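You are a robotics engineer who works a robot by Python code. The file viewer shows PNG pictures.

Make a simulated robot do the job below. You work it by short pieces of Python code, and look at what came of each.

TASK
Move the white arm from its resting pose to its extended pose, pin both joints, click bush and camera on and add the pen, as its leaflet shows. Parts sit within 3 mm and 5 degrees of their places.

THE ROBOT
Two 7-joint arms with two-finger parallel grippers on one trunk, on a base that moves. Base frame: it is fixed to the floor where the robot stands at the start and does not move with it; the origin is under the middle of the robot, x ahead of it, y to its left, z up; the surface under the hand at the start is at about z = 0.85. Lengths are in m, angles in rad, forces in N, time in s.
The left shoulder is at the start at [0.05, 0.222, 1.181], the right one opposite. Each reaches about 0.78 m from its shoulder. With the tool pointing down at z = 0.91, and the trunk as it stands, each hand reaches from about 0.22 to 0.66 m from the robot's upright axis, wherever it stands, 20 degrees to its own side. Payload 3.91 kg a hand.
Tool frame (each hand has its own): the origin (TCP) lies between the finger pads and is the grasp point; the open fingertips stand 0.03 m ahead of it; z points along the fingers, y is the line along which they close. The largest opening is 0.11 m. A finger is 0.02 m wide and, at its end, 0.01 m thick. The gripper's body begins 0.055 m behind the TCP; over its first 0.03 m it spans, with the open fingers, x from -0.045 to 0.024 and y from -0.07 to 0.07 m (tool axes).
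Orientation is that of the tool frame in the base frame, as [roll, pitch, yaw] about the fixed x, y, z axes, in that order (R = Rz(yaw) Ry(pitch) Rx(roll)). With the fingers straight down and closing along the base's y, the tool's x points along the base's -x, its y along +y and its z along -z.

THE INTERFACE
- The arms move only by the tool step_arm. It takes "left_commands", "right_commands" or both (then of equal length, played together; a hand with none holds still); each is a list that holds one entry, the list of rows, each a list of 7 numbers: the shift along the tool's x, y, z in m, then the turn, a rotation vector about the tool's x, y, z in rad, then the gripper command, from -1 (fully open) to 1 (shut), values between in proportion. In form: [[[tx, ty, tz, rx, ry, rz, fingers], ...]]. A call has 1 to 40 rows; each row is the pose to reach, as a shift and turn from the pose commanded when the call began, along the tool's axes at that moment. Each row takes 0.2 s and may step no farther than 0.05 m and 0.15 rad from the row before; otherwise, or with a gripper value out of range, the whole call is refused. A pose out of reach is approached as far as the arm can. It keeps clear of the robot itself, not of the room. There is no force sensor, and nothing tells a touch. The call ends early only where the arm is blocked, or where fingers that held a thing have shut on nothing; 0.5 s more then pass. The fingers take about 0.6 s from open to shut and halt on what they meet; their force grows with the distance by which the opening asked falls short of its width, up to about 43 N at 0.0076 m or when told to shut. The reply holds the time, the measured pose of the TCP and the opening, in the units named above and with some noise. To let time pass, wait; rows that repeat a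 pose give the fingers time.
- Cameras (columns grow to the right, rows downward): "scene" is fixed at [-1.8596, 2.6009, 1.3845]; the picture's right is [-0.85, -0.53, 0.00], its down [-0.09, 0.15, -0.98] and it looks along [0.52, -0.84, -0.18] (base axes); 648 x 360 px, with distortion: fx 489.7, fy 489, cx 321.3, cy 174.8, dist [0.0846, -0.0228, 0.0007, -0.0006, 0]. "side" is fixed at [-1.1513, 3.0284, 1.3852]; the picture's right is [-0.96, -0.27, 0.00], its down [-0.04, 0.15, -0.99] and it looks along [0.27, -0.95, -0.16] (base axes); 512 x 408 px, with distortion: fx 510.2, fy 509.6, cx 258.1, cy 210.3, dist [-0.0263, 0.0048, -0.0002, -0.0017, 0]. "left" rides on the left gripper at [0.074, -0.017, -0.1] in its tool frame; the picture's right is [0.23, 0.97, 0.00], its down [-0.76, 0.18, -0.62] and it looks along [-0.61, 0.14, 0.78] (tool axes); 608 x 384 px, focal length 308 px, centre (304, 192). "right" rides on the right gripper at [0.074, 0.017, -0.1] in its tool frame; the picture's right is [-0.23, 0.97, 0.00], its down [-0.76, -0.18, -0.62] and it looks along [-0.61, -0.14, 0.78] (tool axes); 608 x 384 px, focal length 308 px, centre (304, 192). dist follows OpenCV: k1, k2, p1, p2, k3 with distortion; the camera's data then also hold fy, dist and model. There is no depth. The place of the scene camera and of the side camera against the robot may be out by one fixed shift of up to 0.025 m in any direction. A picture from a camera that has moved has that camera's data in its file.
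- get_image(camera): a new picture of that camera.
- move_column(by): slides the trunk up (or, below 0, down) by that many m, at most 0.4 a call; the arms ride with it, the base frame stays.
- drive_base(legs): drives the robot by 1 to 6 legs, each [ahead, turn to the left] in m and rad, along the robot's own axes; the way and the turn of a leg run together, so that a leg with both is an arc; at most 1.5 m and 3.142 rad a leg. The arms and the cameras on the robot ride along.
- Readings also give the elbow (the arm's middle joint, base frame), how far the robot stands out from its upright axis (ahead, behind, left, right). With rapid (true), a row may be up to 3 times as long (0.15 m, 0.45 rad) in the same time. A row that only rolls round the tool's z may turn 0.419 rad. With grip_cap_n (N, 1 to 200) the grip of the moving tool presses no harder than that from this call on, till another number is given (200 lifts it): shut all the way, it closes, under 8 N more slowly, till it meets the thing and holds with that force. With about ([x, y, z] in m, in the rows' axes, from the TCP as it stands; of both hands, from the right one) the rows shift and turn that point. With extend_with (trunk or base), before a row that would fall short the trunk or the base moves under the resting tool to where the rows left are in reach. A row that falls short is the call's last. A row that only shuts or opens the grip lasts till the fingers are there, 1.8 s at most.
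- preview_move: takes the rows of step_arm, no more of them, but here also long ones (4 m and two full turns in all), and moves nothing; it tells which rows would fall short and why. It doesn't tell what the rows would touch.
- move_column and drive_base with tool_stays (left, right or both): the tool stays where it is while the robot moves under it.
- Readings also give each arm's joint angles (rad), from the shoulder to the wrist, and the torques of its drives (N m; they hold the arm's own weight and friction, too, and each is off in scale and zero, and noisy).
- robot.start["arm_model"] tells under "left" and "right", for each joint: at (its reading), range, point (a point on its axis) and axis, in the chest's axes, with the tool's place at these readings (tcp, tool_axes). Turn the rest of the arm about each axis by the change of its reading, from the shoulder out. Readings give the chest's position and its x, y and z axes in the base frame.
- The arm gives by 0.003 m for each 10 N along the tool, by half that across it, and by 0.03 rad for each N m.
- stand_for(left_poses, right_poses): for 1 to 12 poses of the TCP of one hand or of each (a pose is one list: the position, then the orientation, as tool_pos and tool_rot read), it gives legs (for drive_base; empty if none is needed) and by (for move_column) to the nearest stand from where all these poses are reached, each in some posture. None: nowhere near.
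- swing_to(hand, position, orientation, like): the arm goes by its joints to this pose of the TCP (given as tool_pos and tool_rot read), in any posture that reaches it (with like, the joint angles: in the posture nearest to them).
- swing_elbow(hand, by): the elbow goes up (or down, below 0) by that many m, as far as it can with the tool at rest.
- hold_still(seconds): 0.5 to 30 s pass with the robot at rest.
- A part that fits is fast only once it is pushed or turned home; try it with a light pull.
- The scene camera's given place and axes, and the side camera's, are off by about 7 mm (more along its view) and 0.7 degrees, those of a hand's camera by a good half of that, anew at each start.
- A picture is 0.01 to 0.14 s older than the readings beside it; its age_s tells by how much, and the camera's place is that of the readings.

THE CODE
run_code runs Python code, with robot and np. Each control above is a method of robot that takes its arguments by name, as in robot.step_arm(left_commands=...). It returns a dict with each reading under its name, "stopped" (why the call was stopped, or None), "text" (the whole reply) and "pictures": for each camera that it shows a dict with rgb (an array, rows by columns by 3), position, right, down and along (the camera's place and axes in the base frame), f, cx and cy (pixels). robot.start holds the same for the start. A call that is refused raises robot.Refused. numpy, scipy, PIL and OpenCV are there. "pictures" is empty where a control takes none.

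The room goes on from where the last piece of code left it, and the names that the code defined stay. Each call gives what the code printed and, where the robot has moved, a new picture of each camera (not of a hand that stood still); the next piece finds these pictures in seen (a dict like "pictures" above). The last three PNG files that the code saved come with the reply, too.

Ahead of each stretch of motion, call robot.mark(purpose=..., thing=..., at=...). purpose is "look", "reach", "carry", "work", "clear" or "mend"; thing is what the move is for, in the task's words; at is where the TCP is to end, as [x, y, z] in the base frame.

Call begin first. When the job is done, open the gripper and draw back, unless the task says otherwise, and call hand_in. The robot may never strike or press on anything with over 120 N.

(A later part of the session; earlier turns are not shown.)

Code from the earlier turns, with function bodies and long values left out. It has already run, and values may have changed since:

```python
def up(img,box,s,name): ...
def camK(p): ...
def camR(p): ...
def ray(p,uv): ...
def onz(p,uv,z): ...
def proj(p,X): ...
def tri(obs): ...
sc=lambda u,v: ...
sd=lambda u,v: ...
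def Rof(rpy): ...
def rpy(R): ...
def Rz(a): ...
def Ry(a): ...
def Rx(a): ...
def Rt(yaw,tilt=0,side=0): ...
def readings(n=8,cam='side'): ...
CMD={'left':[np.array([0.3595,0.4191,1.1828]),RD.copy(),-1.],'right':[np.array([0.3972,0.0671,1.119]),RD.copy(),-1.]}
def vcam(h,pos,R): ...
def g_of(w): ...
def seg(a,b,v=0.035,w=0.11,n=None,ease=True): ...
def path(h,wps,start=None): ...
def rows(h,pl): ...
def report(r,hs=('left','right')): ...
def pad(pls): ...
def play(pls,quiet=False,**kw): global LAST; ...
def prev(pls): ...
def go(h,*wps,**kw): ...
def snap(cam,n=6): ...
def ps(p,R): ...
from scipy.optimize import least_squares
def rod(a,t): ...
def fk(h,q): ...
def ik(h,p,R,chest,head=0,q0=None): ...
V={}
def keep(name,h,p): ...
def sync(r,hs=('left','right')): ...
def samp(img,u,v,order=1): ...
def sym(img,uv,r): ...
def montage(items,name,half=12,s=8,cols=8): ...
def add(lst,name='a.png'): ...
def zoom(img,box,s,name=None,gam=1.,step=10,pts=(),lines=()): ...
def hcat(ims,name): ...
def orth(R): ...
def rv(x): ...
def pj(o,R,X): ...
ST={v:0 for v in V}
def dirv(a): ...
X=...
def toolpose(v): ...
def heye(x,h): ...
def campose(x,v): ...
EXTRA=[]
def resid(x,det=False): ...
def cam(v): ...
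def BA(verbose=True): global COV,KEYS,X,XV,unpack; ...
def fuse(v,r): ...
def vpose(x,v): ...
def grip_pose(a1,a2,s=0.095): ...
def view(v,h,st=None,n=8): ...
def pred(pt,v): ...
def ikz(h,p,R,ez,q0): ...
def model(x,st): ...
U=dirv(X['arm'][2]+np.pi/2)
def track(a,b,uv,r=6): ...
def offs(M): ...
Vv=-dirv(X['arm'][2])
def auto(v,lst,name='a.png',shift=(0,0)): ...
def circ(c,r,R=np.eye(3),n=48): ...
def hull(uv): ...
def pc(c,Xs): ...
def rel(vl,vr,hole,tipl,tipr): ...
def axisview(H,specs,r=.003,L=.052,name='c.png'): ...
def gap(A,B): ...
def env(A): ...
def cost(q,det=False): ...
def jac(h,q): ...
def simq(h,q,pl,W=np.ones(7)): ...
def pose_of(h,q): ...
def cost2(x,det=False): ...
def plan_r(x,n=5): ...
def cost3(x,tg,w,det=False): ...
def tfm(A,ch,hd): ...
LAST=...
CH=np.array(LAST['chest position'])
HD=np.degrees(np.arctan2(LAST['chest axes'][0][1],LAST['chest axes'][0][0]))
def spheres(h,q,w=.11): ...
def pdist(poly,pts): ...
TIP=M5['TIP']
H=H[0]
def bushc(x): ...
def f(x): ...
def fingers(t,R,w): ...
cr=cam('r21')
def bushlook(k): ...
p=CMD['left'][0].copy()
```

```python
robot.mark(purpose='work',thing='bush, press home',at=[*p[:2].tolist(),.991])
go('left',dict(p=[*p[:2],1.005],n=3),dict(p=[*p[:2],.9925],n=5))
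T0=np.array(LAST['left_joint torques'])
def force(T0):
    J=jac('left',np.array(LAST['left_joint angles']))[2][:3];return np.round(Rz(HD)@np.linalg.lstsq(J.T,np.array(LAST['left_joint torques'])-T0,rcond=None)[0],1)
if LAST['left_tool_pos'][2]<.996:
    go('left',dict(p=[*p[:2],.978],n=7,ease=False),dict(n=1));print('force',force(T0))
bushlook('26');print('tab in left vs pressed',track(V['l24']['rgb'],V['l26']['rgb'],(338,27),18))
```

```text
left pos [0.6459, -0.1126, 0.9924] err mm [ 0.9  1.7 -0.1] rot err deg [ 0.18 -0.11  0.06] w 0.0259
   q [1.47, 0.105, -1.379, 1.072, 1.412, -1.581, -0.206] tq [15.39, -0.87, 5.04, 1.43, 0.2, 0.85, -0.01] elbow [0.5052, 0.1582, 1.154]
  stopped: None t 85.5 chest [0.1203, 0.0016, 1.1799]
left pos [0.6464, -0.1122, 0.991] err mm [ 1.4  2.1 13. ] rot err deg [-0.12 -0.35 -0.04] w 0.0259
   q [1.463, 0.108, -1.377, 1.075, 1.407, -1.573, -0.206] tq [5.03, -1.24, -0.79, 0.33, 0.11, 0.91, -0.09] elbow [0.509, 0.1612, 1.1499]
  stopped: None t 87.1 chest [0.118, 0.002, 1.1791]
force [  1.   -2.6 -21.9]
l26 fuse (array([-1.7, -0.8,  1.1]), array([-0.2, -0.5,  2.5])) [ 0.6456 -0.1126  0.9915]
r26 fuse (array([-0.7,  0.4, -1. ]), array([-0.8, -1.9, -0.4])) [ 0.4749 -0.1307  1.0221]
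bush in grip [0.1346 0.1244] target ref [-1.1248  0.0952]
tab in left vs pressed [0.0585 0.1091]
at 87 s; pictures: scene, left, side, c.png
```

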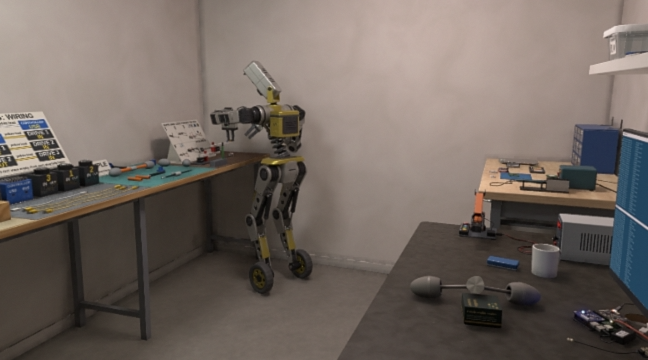

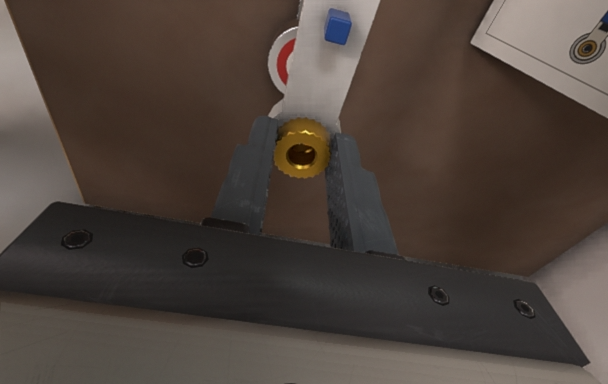

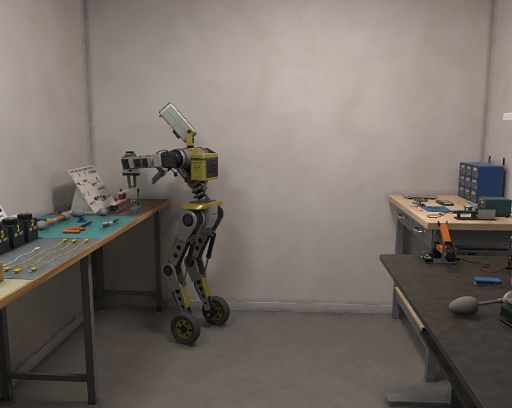

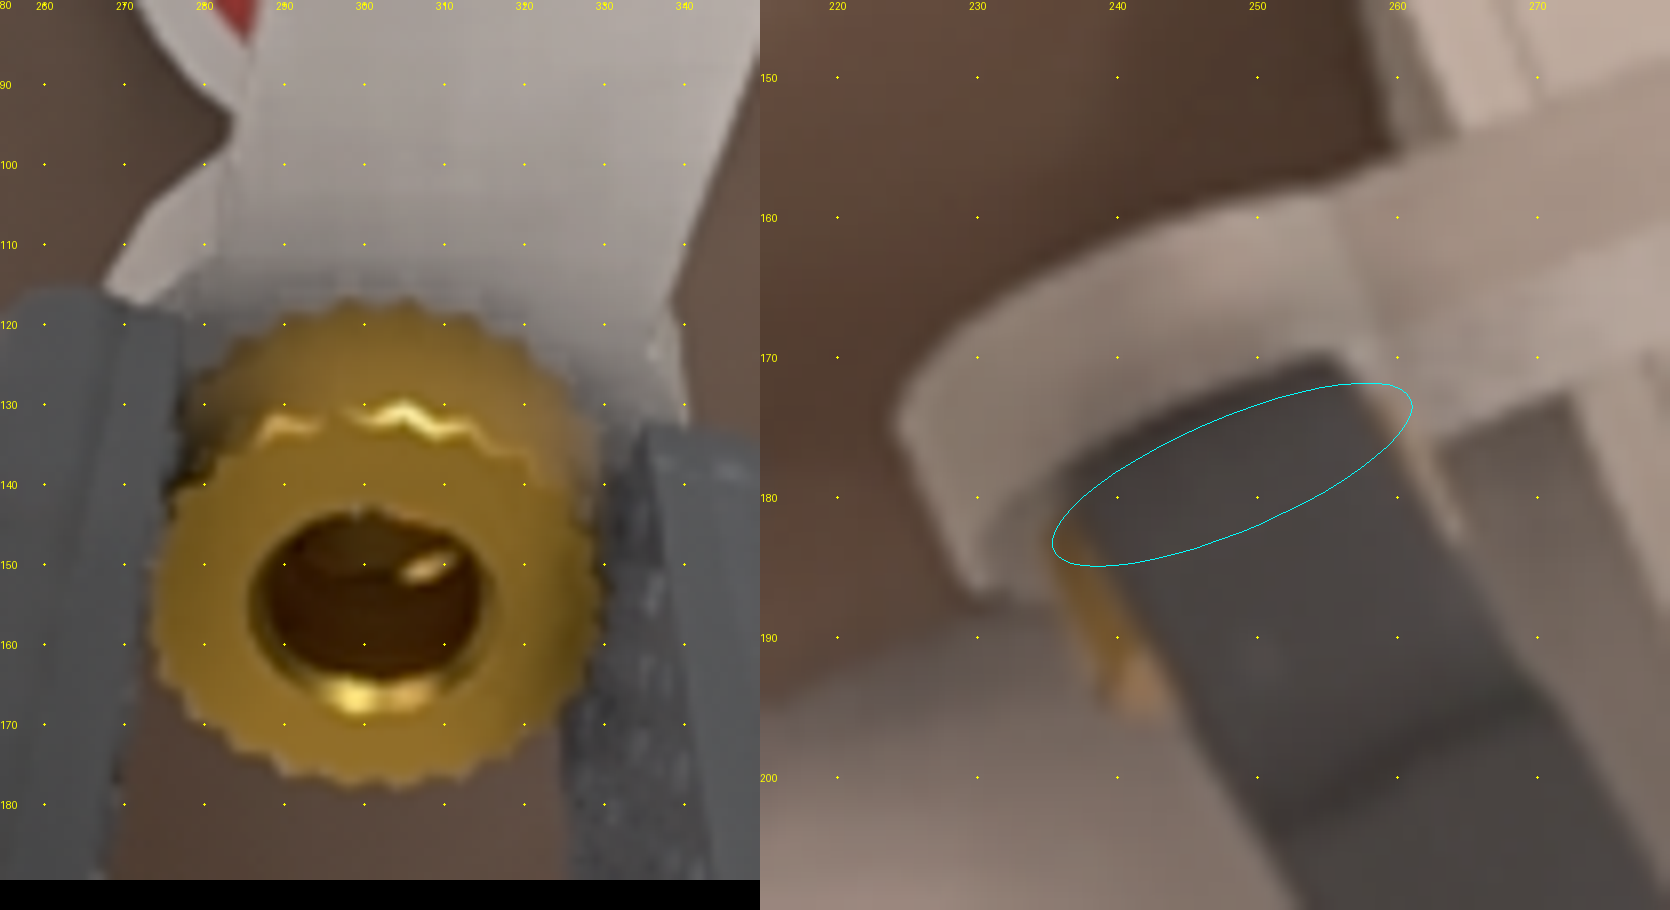

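```python
robot.mark(purpose='work',thing='bush, light pull',at=[*p[:2].tolist(),.9925])
go('left',dict(p=[*p[:2],.9895],n=5),dict(p=[*p[:2],.9925],n=3));print('force',force(T0))
view('l27','left');print('tab in left vs pressed',track(V['l26']['rgb'],V['l27']['rgb'],(338,27),18))
```

```text
left pos [0.6464, -0.1122, 0.9901] err mm [ 1.4  2.1 -2.4] rot err deg [ 0.09 -0.25  0.13] w 0.0259
   q [1.464, 0.11, -1.374, 1.082, 1.405, -1.578, -0.199] tq [17.05, -1.73, 6.09, 1.54, 0.28, 0.53, -0.06] elbow [0.5053, 0.1599, 1.1526]
  stopped: None t 88.9 chest [0.1208, 0.0013, 1.1784]
force [-1.  -0.3  3.7]
l27 fuse (array([-1.3, -0.1,  2.8]), array([-1.9, -0.3,  0.5])) [ 0.6457 -0.1123  0.9915]
tab in left vs pressed [ 0.0356 -0.1744]
at 89 s; pictures: scene, side
```

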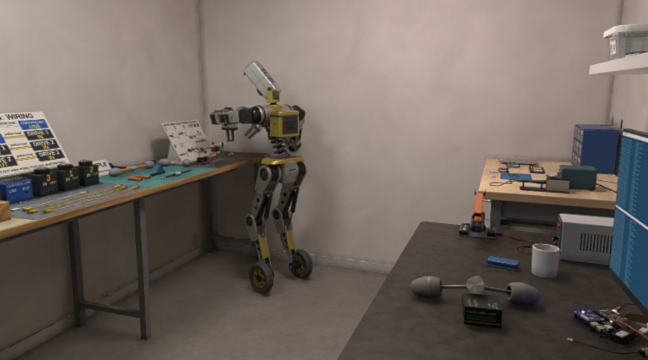

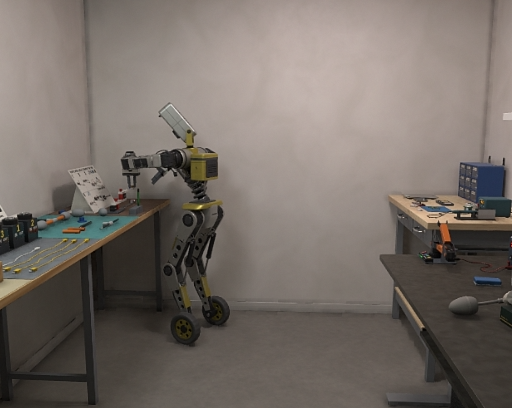

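```python
CP=np.array([.779,.4945,.8816]);RC=Rt(12,16);ap=CP-RC[:,2]*.062
p0=CMD['left'][0].copy()
def smooth(pl,a,k=2):
    for _ in range(k):
        P_=[x[0].copy() for x in pl]
        for i in range(a,len(pl)-1): pl[i][0]=(P_[i-1]+2*P_[i]+P_[i+1])/4
    return pl
pl=path('left',[dict(p=[*p0[:2],.9895],n=1),dict(g=g_of(.046),n=3),dict(p=[*p0[:2],1.035],n=3),dict(p=[.55,.33,1.05],R=Rt(-22,10),g=g_of(.06),n=12,ease=False),dict(p=[.60,.46,1.04],R=Rt(3,14),n=4,ease=False),dict(p=ap-RC[:,2]*.04-U*.02,R=RC,n=5,ease=False),dict(p=ap,n=4)])
pl=smooth(pl,7)
def checkpath(pl,w=.06):
    q=np.array(LAST['left_joint angles']);RS=spheres('right',np.array(LAST['right_joint angles']));o=[]
    for pp,R,g in pl:
        q,e=ik('left',pp,R,CH,HD,q);A=spheres('left',q,w);E=env(A);E['right']=gap(A,RS);E['e']=-e;o.append(E)
    print({k:round(float(min(E[k] for E in o)),3) for k in o[0]},np.round(q,2));return o
o=checkpath(pl);print([round(float(E['kit']),3) for E in o]);t=prev({'left':pl});print(len(pl),t)
hcat([zoom(V['l21']['rgb'],(310,0,360,50),14,gam=.7),zoom(V['r21']['rgb'],(280,140,325,185),15,gam=.7)],'a.png')
zoom(V['r5']['rgb'],(525,0,608,145),8,'b.png');
```

```text
{'wall': 0.198, 'table': 0.055, 'leaf': 0.025, 'kit': -0.001, 'body': 0.147, 'right': 0.076, 'e': -0.0} [ 1.32  1.02 -1.27  0.66  1.41 -1.24  0.04]
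[-0.001, -0.001, -0.001, -0.001, 0.004, 0.017, 0.028, 0.029, 0.03, 0.03, 0.03, 0.032, 0.031, 0.032, 0.041, 0.063, 0.091, 0.119, 0.135, 0.161, 0.193, 0.212, 0.21, 0.205, 0.199, 0.192, 0.185, 0.176, 0.169, 0.163, 0.157, 0.15]
32 every row is in reach
at 89 s; pictures: scene, side, a.png, b.png
```

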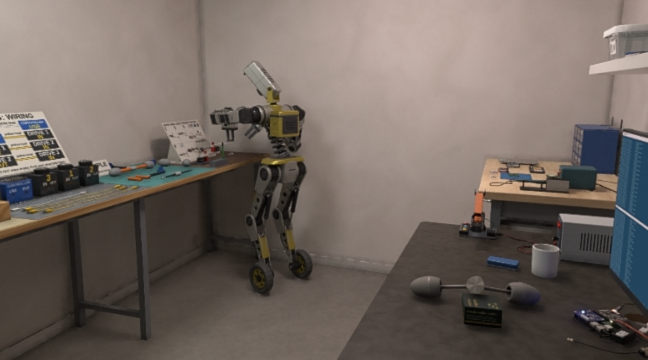

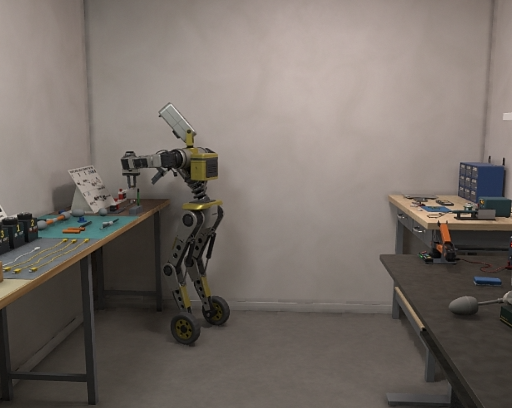

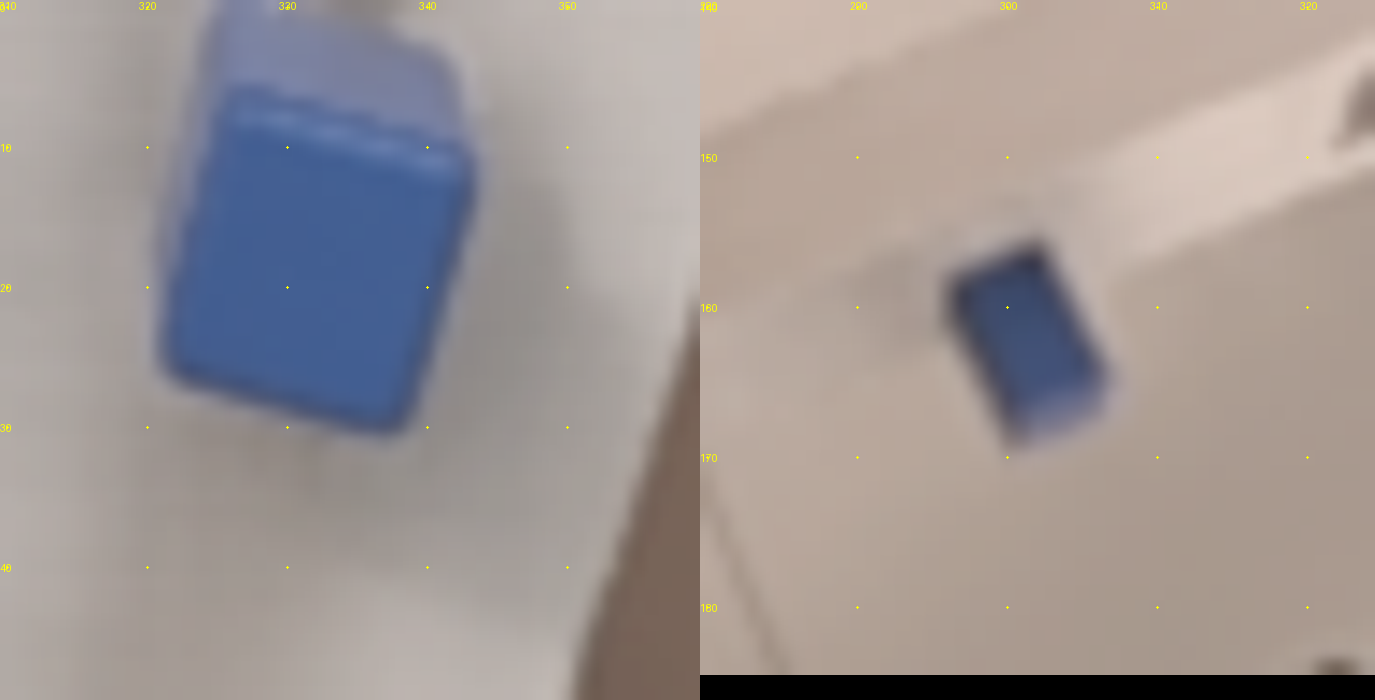

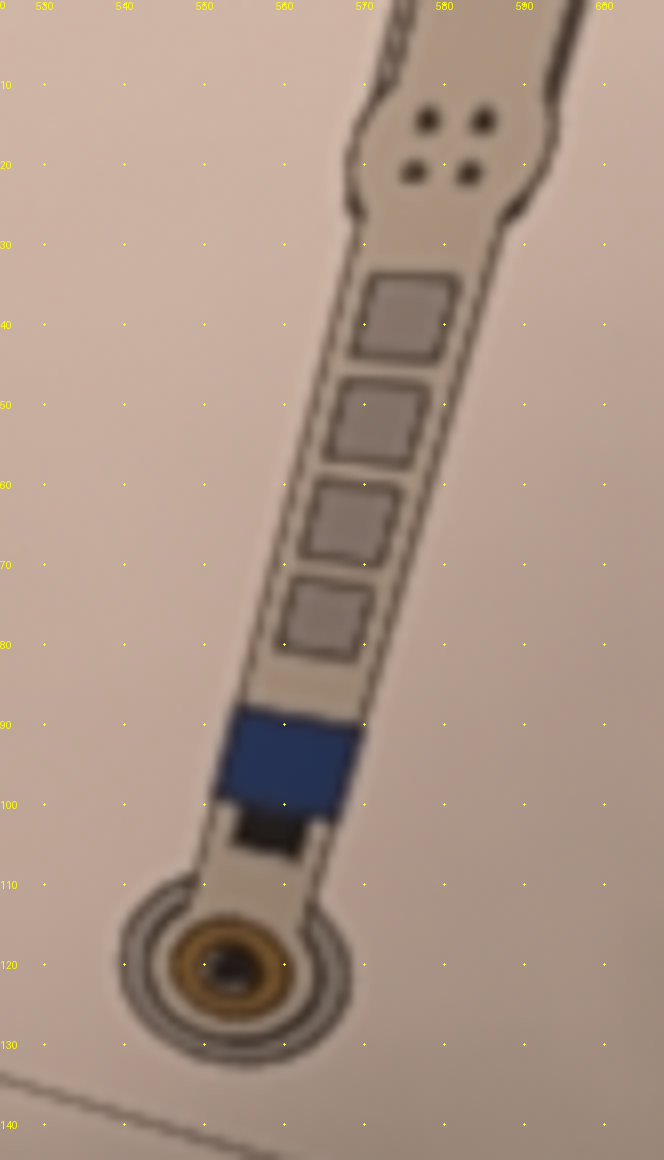

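```python
robot.mark(purpose='reach',thing='camera',at=ap.tolist())
play({'left':pl})
STN=6;X['st6']=X['st5'].copy();EXTRA.append(lambda x:(x['st6']-x['st5'])/.004)
view('l28','left');view('r28','right')
print(env(spheres('right',np.array(LAST['right_joint angles'])))['wall'])
hcat([zoom(V['l28']['rgb'],(255,50,355,170),8,gam=.6),zoom(V['r28']['rgb'],(215,145,280,210),13,gam=.8)],'a.png')
hcat([zoom(V['l1']['rgb'],(292,188,324,224),14,gam=.6,step=5),zoom(V['l4']['rgb'],(476,185,514,223),14,gam=.6,step=5),zoom(V['r1']['rgb'],(440,40,476,78),14,gam=.6,step=5)],'b.png')
```

```text
left pos [0.7631, 0.4901, 0.9392] err mm [ 0.8 -0.8 -2. ] rot err deg [-0.13 -0.07 -0.03] w 0.0609
   q [1.306, 1.004, -1.236, 0.639, 1.391, -1.243, 0.033] tq [11.24, 4.0, 2.86, 0.87, -0.02, 0.39, 0.01] elbow [0.4349, 0.4078, 1.1411]
  stopped: None t 96.2 chest [0.1212, 0.0015, 1.18]
l28 fuse (array([-1. ,  0.5,  2. ]), array([1.6, 2.1, 0.4])) [0.7626 0.4904 0.9402]
r28 fuse (array([-1.3,  0.5, -0.3]), array([-1.7,  1.5,  0.9])) [ 0.4753 -0.1304  1.0211]
0.03522235414849073
at 96 s; pictures: scene, left, side, a.png, b.png
```

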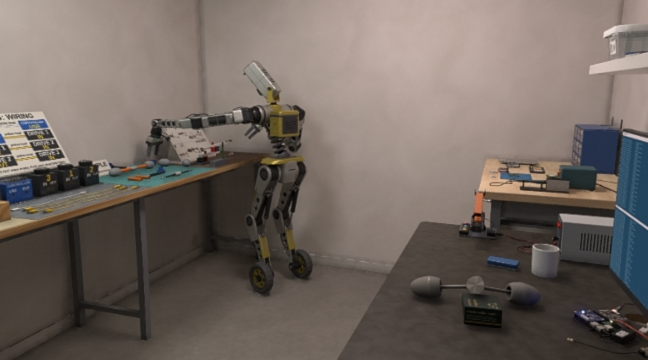

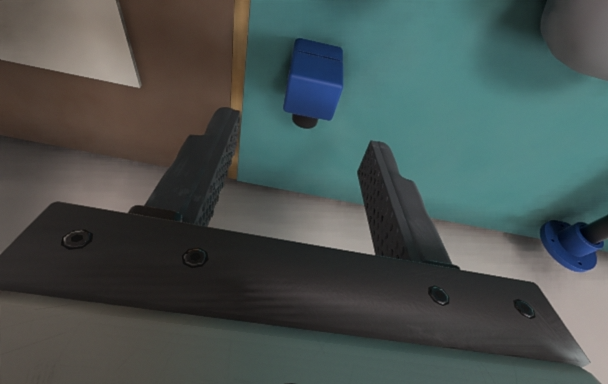

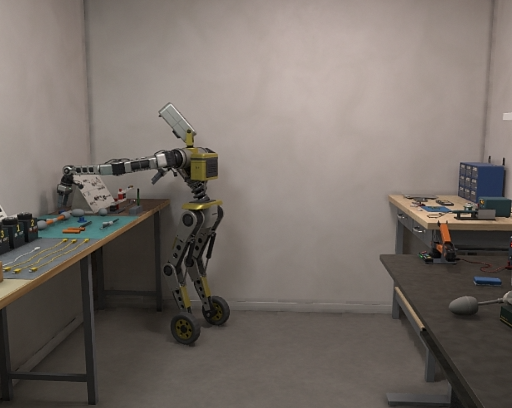

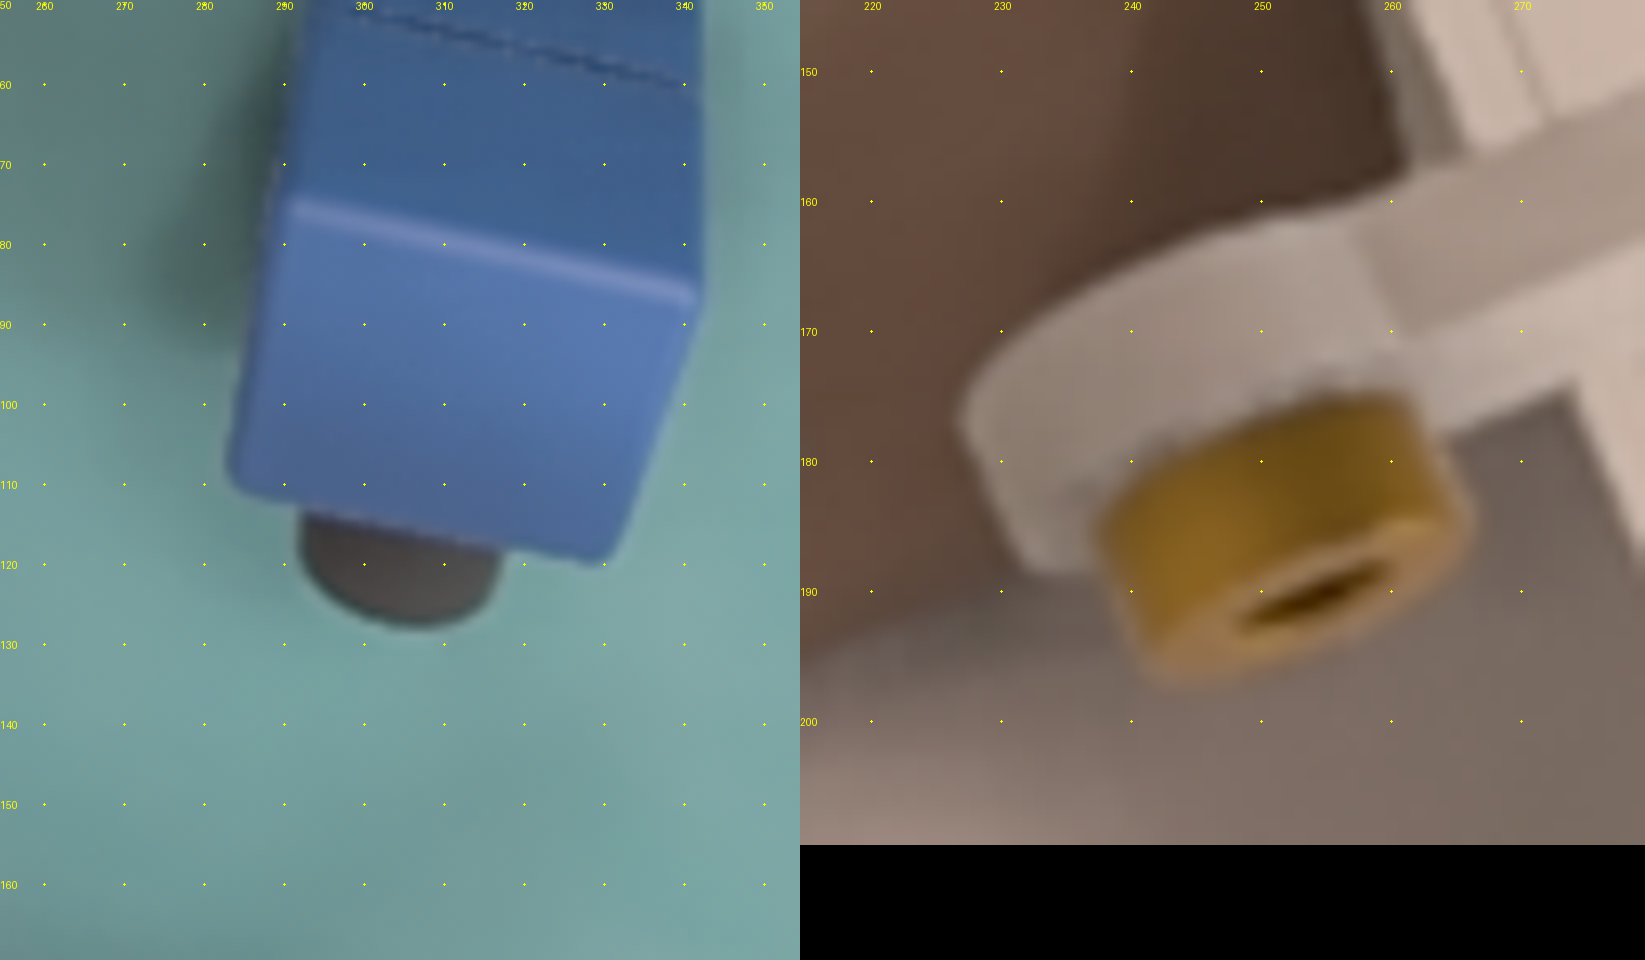

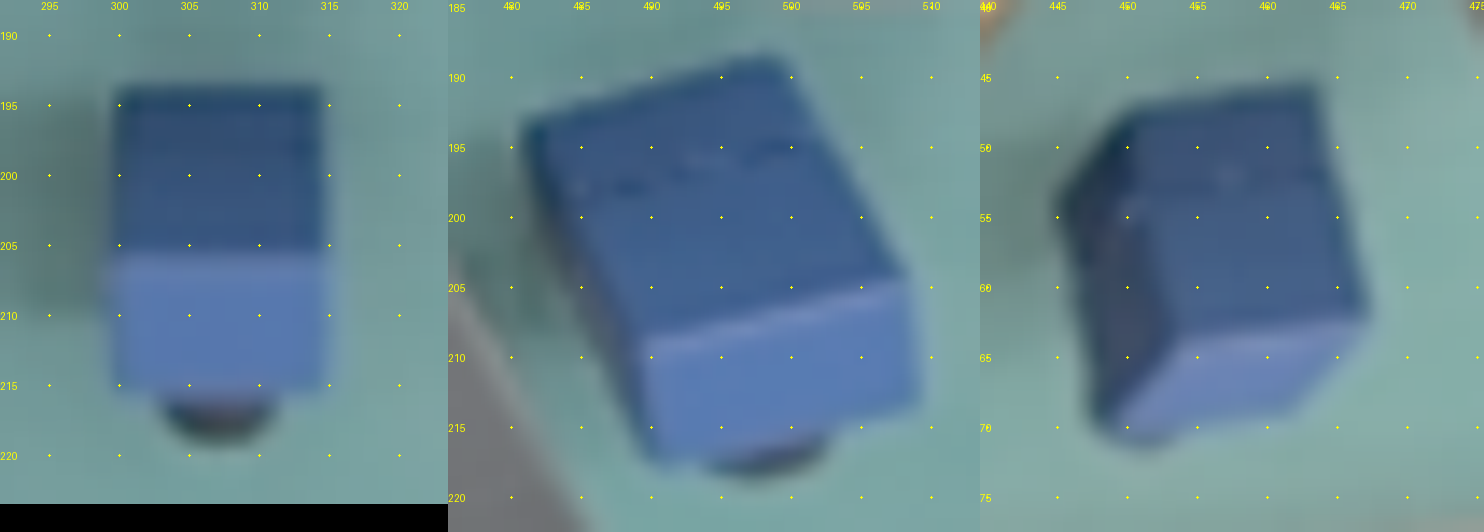

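```python
SPH=np.array([[np.cos(a)*np.cos(b),np.sin(a)*np.cos(b),np.sin(b)] for a in np.linspace(0,2*np.pi,16,endpoint=False) for b in np.linspace(-np.pi/2,np.pi/2,9)])
def rbox(b,R,L,W,Hh,rho=.0012):
    c=np.array([[sx*(L/2-rho),sy*(W/2-rho),z] for sx in(-1,1) for sy in(-1,1) for z in(rho,Hh-rho)])
    return np.array(b)+((c[:,None]+rho*SPH[None]).reshape(-1,3))@R.T
def edges(img,poly,ok=lambda p:True,rng=2.5,step=2.):
    d=np.diff(poly,axis=0);l=np.linalg.norm(d,axis=1);cs=np.r_[0,np.cumsum(l)];out=[]
    f=img.astype(float)
    for s_ in np.arange(0,cs[-1],step):
        i=np.searchsorted(cs,s_,'right')-1;t=d[i]/l[i];p=poly[i]+t*(s_-cs[i]);n=np.array([-t[1],t[0]])
        if not ok(p): continue
        k=np.arange(-rng-.75,rng+.76,.25);pr=np.mean([samp(f,p[0]+k*n[0]+j*t[0],p[1]+k*n[1]+j*t[1]) for j in(-1,0,1)],0)
        g=np.linalg.norm(pr[6:]-pr[:-6],axis=1);j=g.argmax();kk=k[3:-3]
        if 0<j<len(g)-1 and g[j]>10:
            m=(g>.7*g[j])&(np.abs(kk-kk[j])<1.3);out.append(p+n*(kk[m]*g[m]).sum()/g[m].sum())
    return np.array(out)
def cbox(x): return rbox(x[:3],Rz(np.degrees(x[3])),*x[4:7])
cs_={v:cam(v) for v in('l28','l1','l4','r1')}
seed={'l28':[(292,50),(285,95),(287,111.3),(326,119.7),(337,102),(342.6,75),(342.5,55),(320,42.5)],'l1':[(299.4,205),(315,205),(307,193.5),(301,215.6)],'l4':[(490,190.3),(504.5,196),(509,210),(484,206),(506,214.5)],'r1':[(457,45.8),(465.5,53),(446,62),(447.5,50),(465,66),(458,69.8)]}
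def fb(x,E): return np.concatenate([pdist(hull(pc(cs_[v],cbox(x)))+(x[7+2*i:9+2*i] if v!='l28' else 0),E[v])/(.3*np.sqrt(max(1,len(E[v])/10))) for i,v in enumerate(('l1','l4','r1','l28'))]+[x[7:]/.5,[(x[2]-.85)/.001]])
x=np.r_[.777,.494,.85,.21,.022,.026,.032,np.zeros(6)];xs=[.001]*3+[.02]+[.001]*3+[.5]*6
x=least_squares(fb,x,args=(seed,),x_scale=xs,diff_step=None).x;print(x)
oks={'l28':lambda p:not(289<p[0]<321 and p[1]>105),'l1':lambda p:not(301<p[0]<313 and p[1]>212),'l4':lambda p:not(492<p[0]<505 and p[1]>212),'r1':lambda p:not(p[0]<456 and p[1]>68)}
for it in range(2):
    E={v:edges(V[v]['rgb'],hull(pc(cs_[v],cbox(x)))+(x[7+2*i:9+2*i] if v!='l28' else 0),oks[v]) for i,v in enumerate(('l1','l4','r1','l28'))}
    s=least_squares(fb,x,args=(E,),x_scale=xs,loss='soft_l1');x=s.x;print(x,np.degrees(x[3]),s.cost)
CB=x.copy()
zoom(V['l28']['rgb'],(265,30,360,135),9,'a.png',gam=.6,pts=E['l28'][::2],lines=[hull(pc(cs_['l28'],cbox(x)))]);
```

```text
[ 0.7636  0.4916  0.8495  0.2402  0.0233  0.0273  0.0357  0.1226 -0.1623 -0.1187 -0.4052 -0.2539  0.0872]
[ 0.7629  0.4916  0.8501  0.2427  0.0227  0.0268  0.0362  0.0649 -0.0729 -0.5363 -0.3595 -0.5786 -0.0824] 13.905559410803653 17.04598734001943
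[ 0.7629  0.4916  0.8501  0.2427  0.0227  0.0268  0.0362  0.0649 -0.0729 -0.5363 -0.3595 -0.5786 -0.0824] 13.905559410803653 20.461073004650896
at 96 s; pictures: a.png
```

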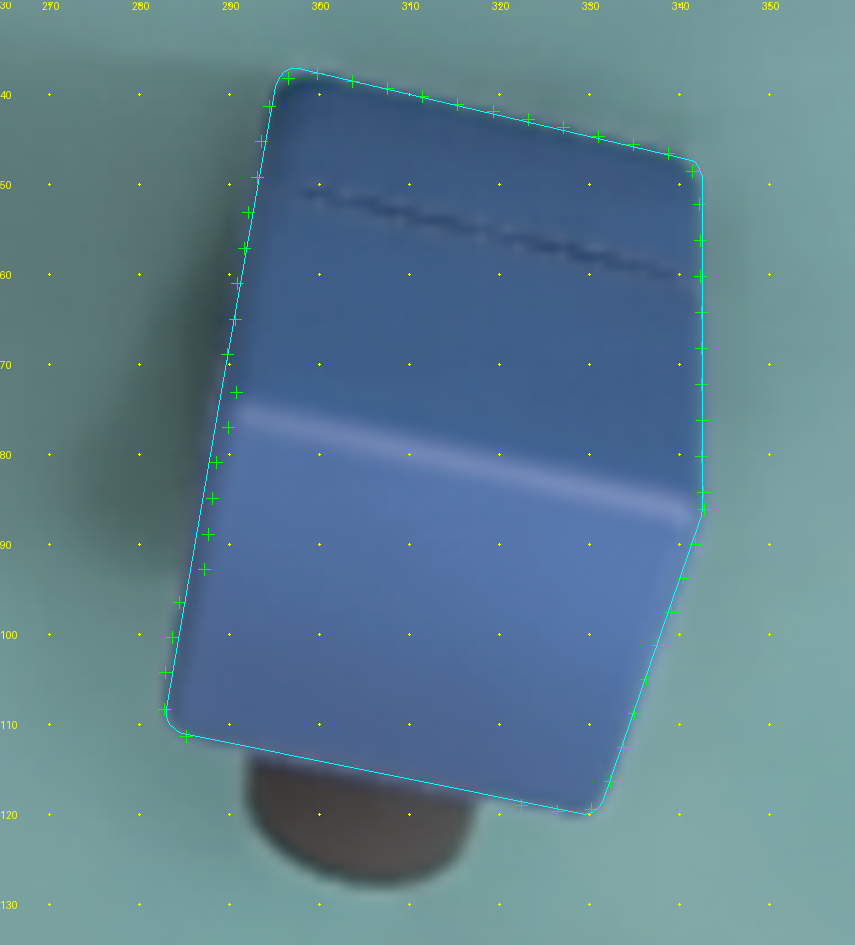

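```python
TAB,e=tri([(cam('l21'),(332,18.5)),(cam('r21'),(303.8,166.8))]);print('tab',TAB,e,(TAB-TIP)@U,(TAB-TIP)@Vv)
print('egg u',onz(cam('l1'),(316,161),.872)@U)
RC=Rt(13.5,15);t,R=vpose(X,'l28')
gp=CB[:3]+[0,0,.0235]-RC[:,2]*.018+(CMD['left'][0]-t)
robot.mark(purpose='reach',thing='camera',at=gp.tolist())
go('left',dict(p=gp+[0,0,.025],R=RC,g=g_of(.048),n=3,ease=False),dict(p=gp,g=g_of(.042),n=3),dict(g=g_of(.030),n=2),dict(g=1.,n=1))
view('l29','left');c=cam('l29')
zoom(c['rgb'],(250,80,360,205),8,'a.png',gam=.6,lines=[hull(pc(c,cbox(CB)))]);
AH=np.degrees(X['arm'][2]+X['st5'].sum());RC2=Rt(AH,15);t,R=vpose(X,'l29');CTL=R.T@(CB[:3]-t);print(CTL)
hp=np.array([*TAB[:2],TIP[2]+.021])-RC2@CTL
pl=path('left',[dict(p=gp+[0,0,.06],n=4),dict(p=[.61,.46,1.04],R=Rt(3,15),n=6,ease=False),dict(p=[.55,.33,1.06],R=Rt(-22,15),n=4,ease=False),dict(p=hp+Vv*.025+[0,0,.03],R=RC2,n=11,ease=False),dict(p=hp,n=4)])
pl=smooth(pl,4);checkpath(pl,.03);print(prev({'left':pl}),hp)
```

```text
tab [ 0.6338 -0.0616  0.9696] [array([ 0., -1.]), array([-0.3,  0.2])] -0.00012708723532443803 0.05482256400988476
egg u 0.7545315665940286
left pos [0.7593, 0.4904, 0.8912] err mm [ 1.3 -0.7 -0.8] rot err deg [ 0.06  0.12 -0.04] w 0.027
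   q [1.216, 0.937, -1.215, 0.527, 1.407, -1.168, 0.007] tq [11.62, 4.36, 2.57, 0.28, 0.08, 0.27, -0.11] elbow [0.4388, 0.3932, 1.1179]
  stopped: None t 98.5 chest [0.1213, 0.0015, 1.18]
l29 fuse (array([-0.6,  1.7,  1.2]), array([-0. ,  1.6, -0.6])) [0.759  0.4912 0.8918]
[ 0.007  -0.0006  0.0413]
{'wall': 0.269, 'table': 0.018, 'leaf': 0.027, 'kit': 0.008, 'body': 0.181, 'right': 0.098, 'e': -0.0} [ 1.44  0.41 -1.29  1.46  1.46 -1.52 -0.13]
every row is in reach [ 0.6336 -0.0576  1.0211]
at 99 s; pictures: scene, left, side, a.png
```

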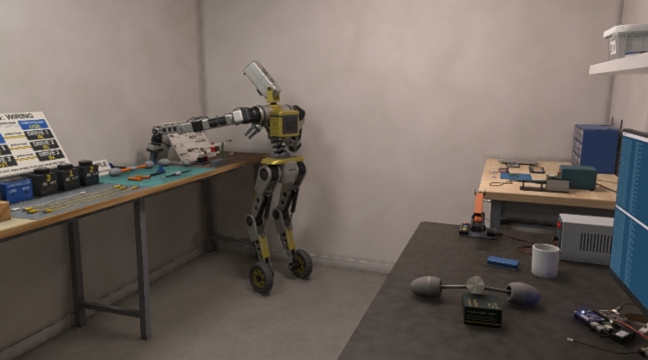

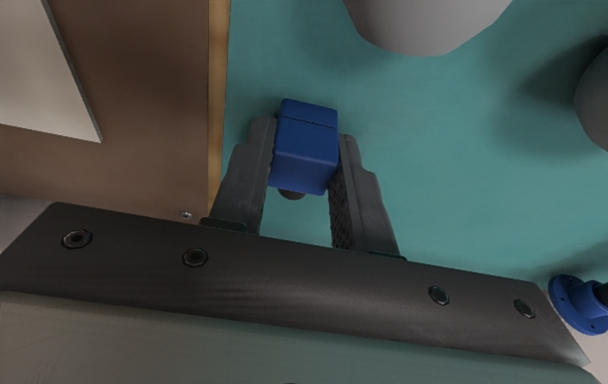

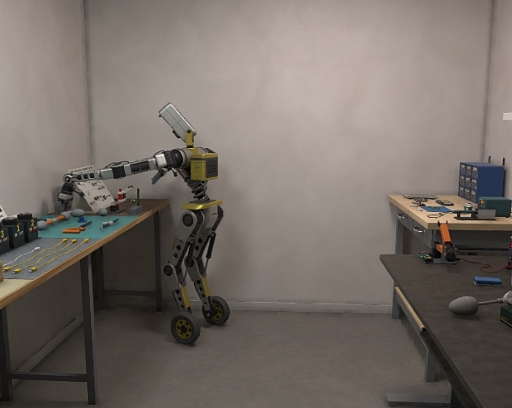

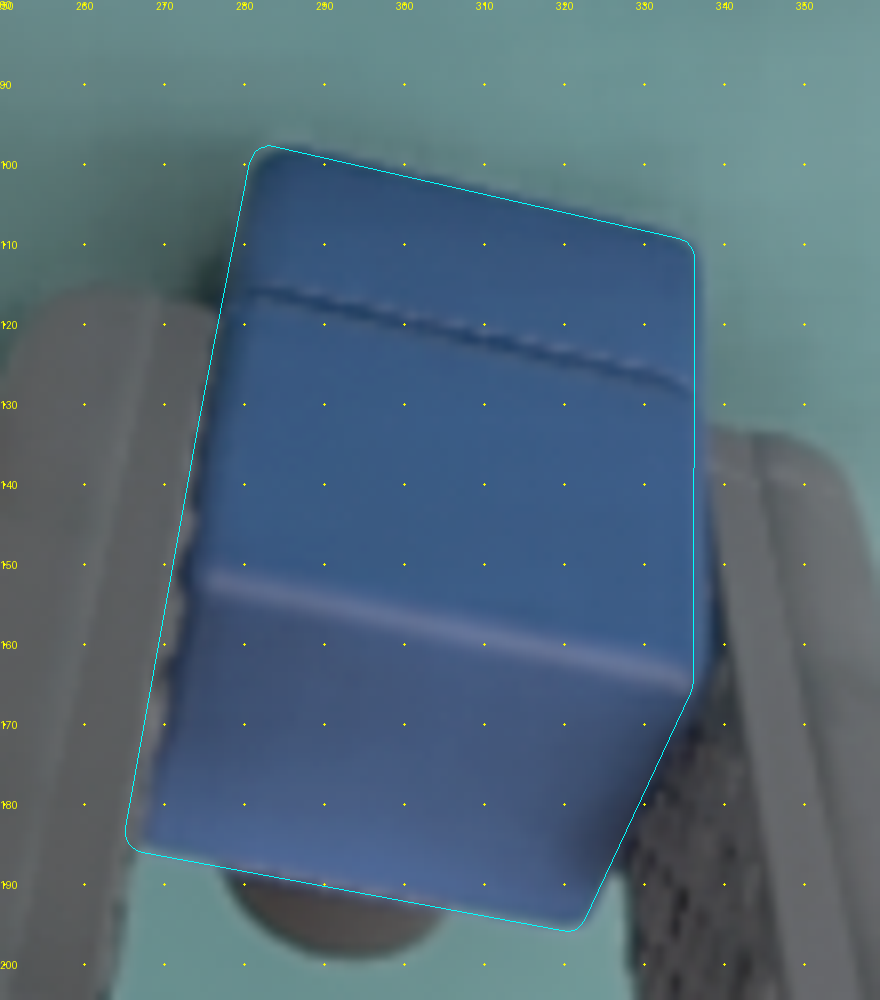

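```python
robot.mark(purpose='carry',thing='camera',at=hp.tolist())
play({'left':pl})
view('l30','left');view('r30','right')
cl,cr=cam('l30'),cam('r30')
hcat([zoom(cl['rgb'],(255,0,365,205),5,gam=.6,pts=[pc(cl,TAB),pred('fb1','l30'),pred('fb2','l30')]),zoom(cr['rgb'],(275,145,350,230),12,gam=.7,pts=[pc(cr,TAB)])],'a.png')
```

```text
left pos [0.6355, -0.0567, 1.0211] err mm [ 1.9  0.9 -0. ] rot err deg [-0.17 -0.07  0.06] w 0.027
   q [1.426, 0.405, -1.276, 1.454, 1.445, -1.525, -0.14] tq [13.9, 0.29, 5.43, 0.88, 0.09, 0.39, -0.08] elbow [0.5076, 0.2479, 1.146]
  stopped: None t 104.7 chest [0.1213, 0.0015, 1.1798]
l30 fuse (array([-2.5, -0.9,  0.3]), array([-0.8,  1.1, -2. ])) [ 0.6343 -0.0571  1.0212]
r30 fuse (array([-1.2,  0.5, -0.3]), array([-2. ,  0.5,  0.3])) [ 0.4754 -0.1304  1.021 ]
at 105 s; pictures: scene, left, side, a.png
```

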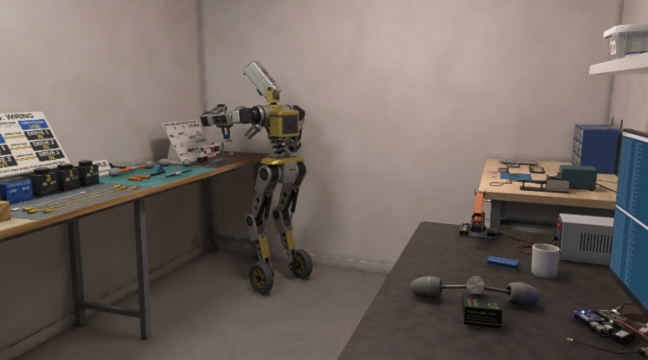

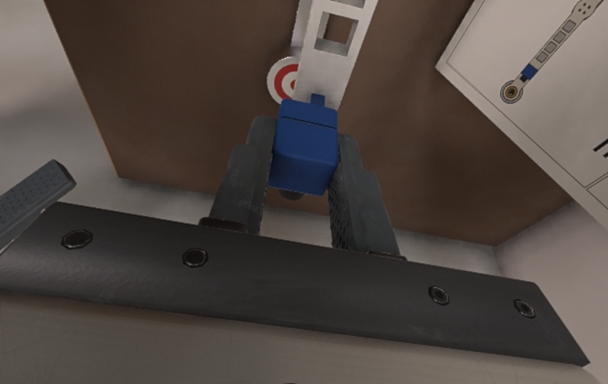

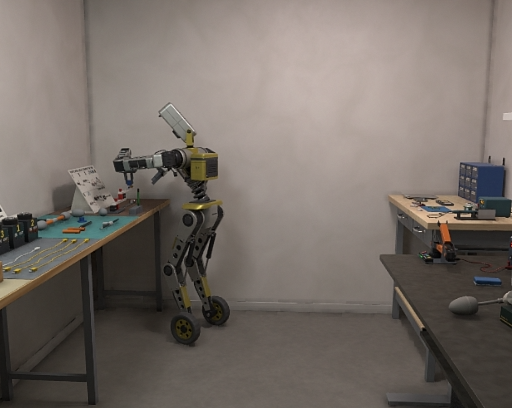

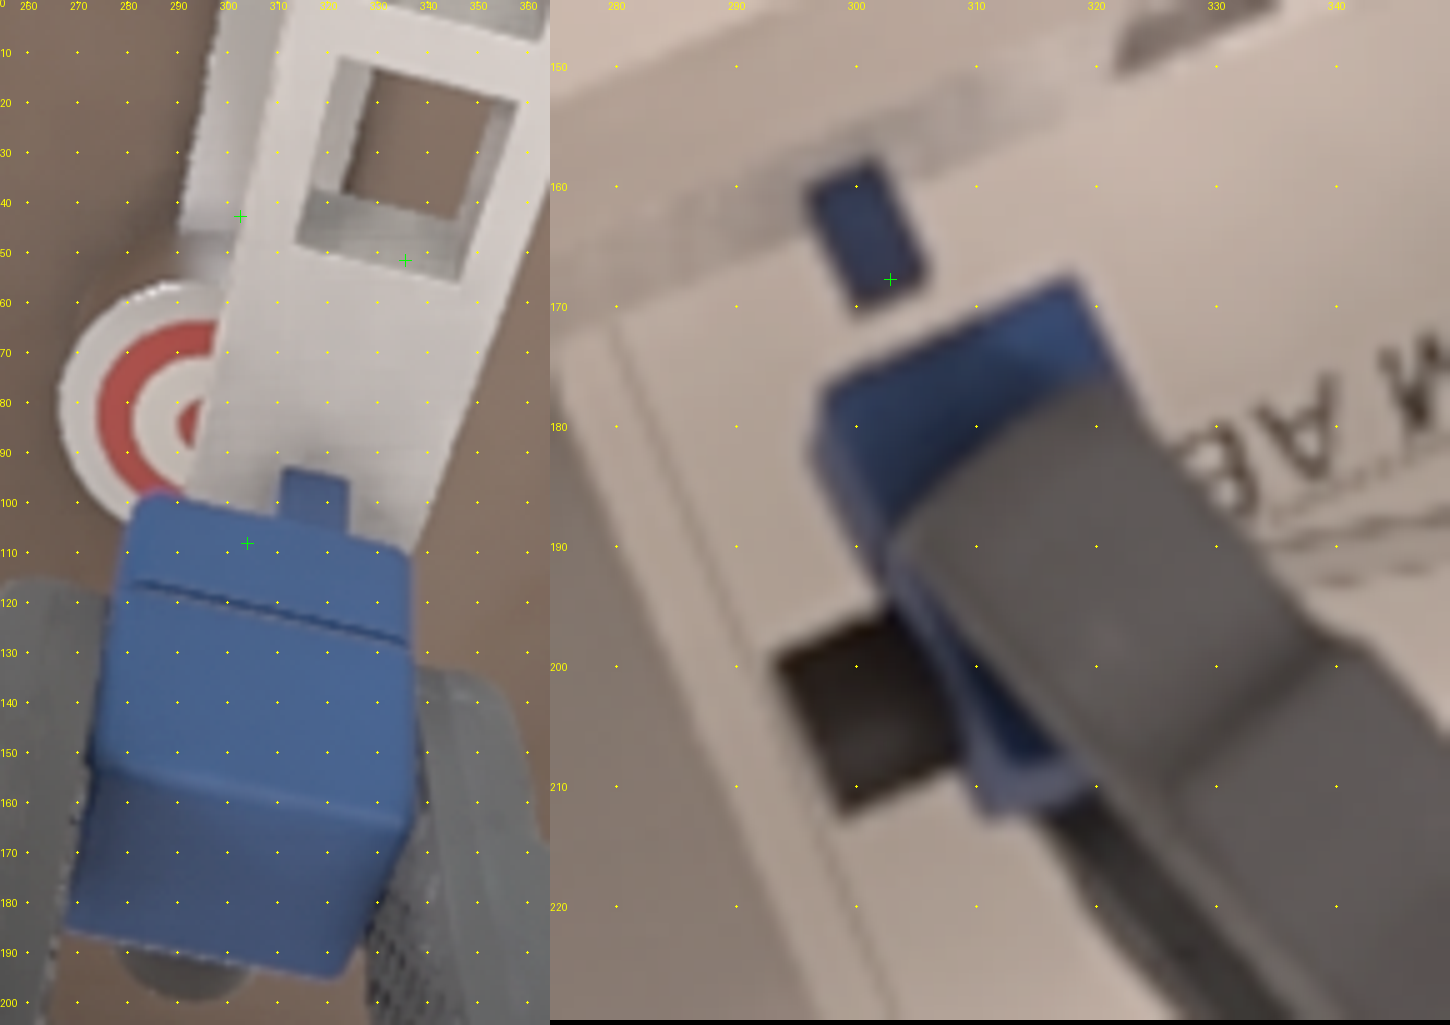

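```python
STN=7;X['st7']=X['st6'].copy();ST['l30']=ST['r30']=7
print('T pred',pred('T','l30'))
for a,b in(('r21','r26'),('r26','r28'),('r28','r30')):
    print(a,b,'T',track(V[a]['rgb'],V[b]['rgb'],(215,103),14),'servo',track(V[a]['rgb'],V[b]['rgb'],(400,85),14),'win',track(V[a]['rgb'],V[b]['rgb'],(345,137),10),'pin2',track(V[a]['rgb'],V[b]['rgb'],(457,100),10),'pin1',track(V[a]['rgb'],V[b]['rgb'],(503,36),10))
auto('r30',[('T',10)],'b.png')
hcat([zoom(cl['rgb'],(260,0,370,115),8,gam=.9,pts=[pred('T','l30')]),zoom(cr['rgb'],(215,145,290,210),10,gam=.7,pts=[pred('TIP','r30')])],'a.png')
```

```text
T pred [297.1138  84.0601]
r21 r26 T [-1.1248  0.0952] servo [-1.6879  0.5799] win [-1.3039  0.0809] pin2 [-1.8926  0.6078] pin1 [-1.639   0.7899]
r26 r28 T [ 0.9911 -0.15  ] servo [0.5641 1.176 ] win [1.     1.3636] pin2 [0.9401 0.4629] pin1 [ 1.285  -0.5748]
r28 r30 T [-0.0975  0.0509] servo [-0.1151  0.    ] win [-0.0523 -0.0496] pin2 [-0.1805 -0.0062] pin1 [-0.0844  0.0974]
at 105 s; pictures: b.png, a.png
```

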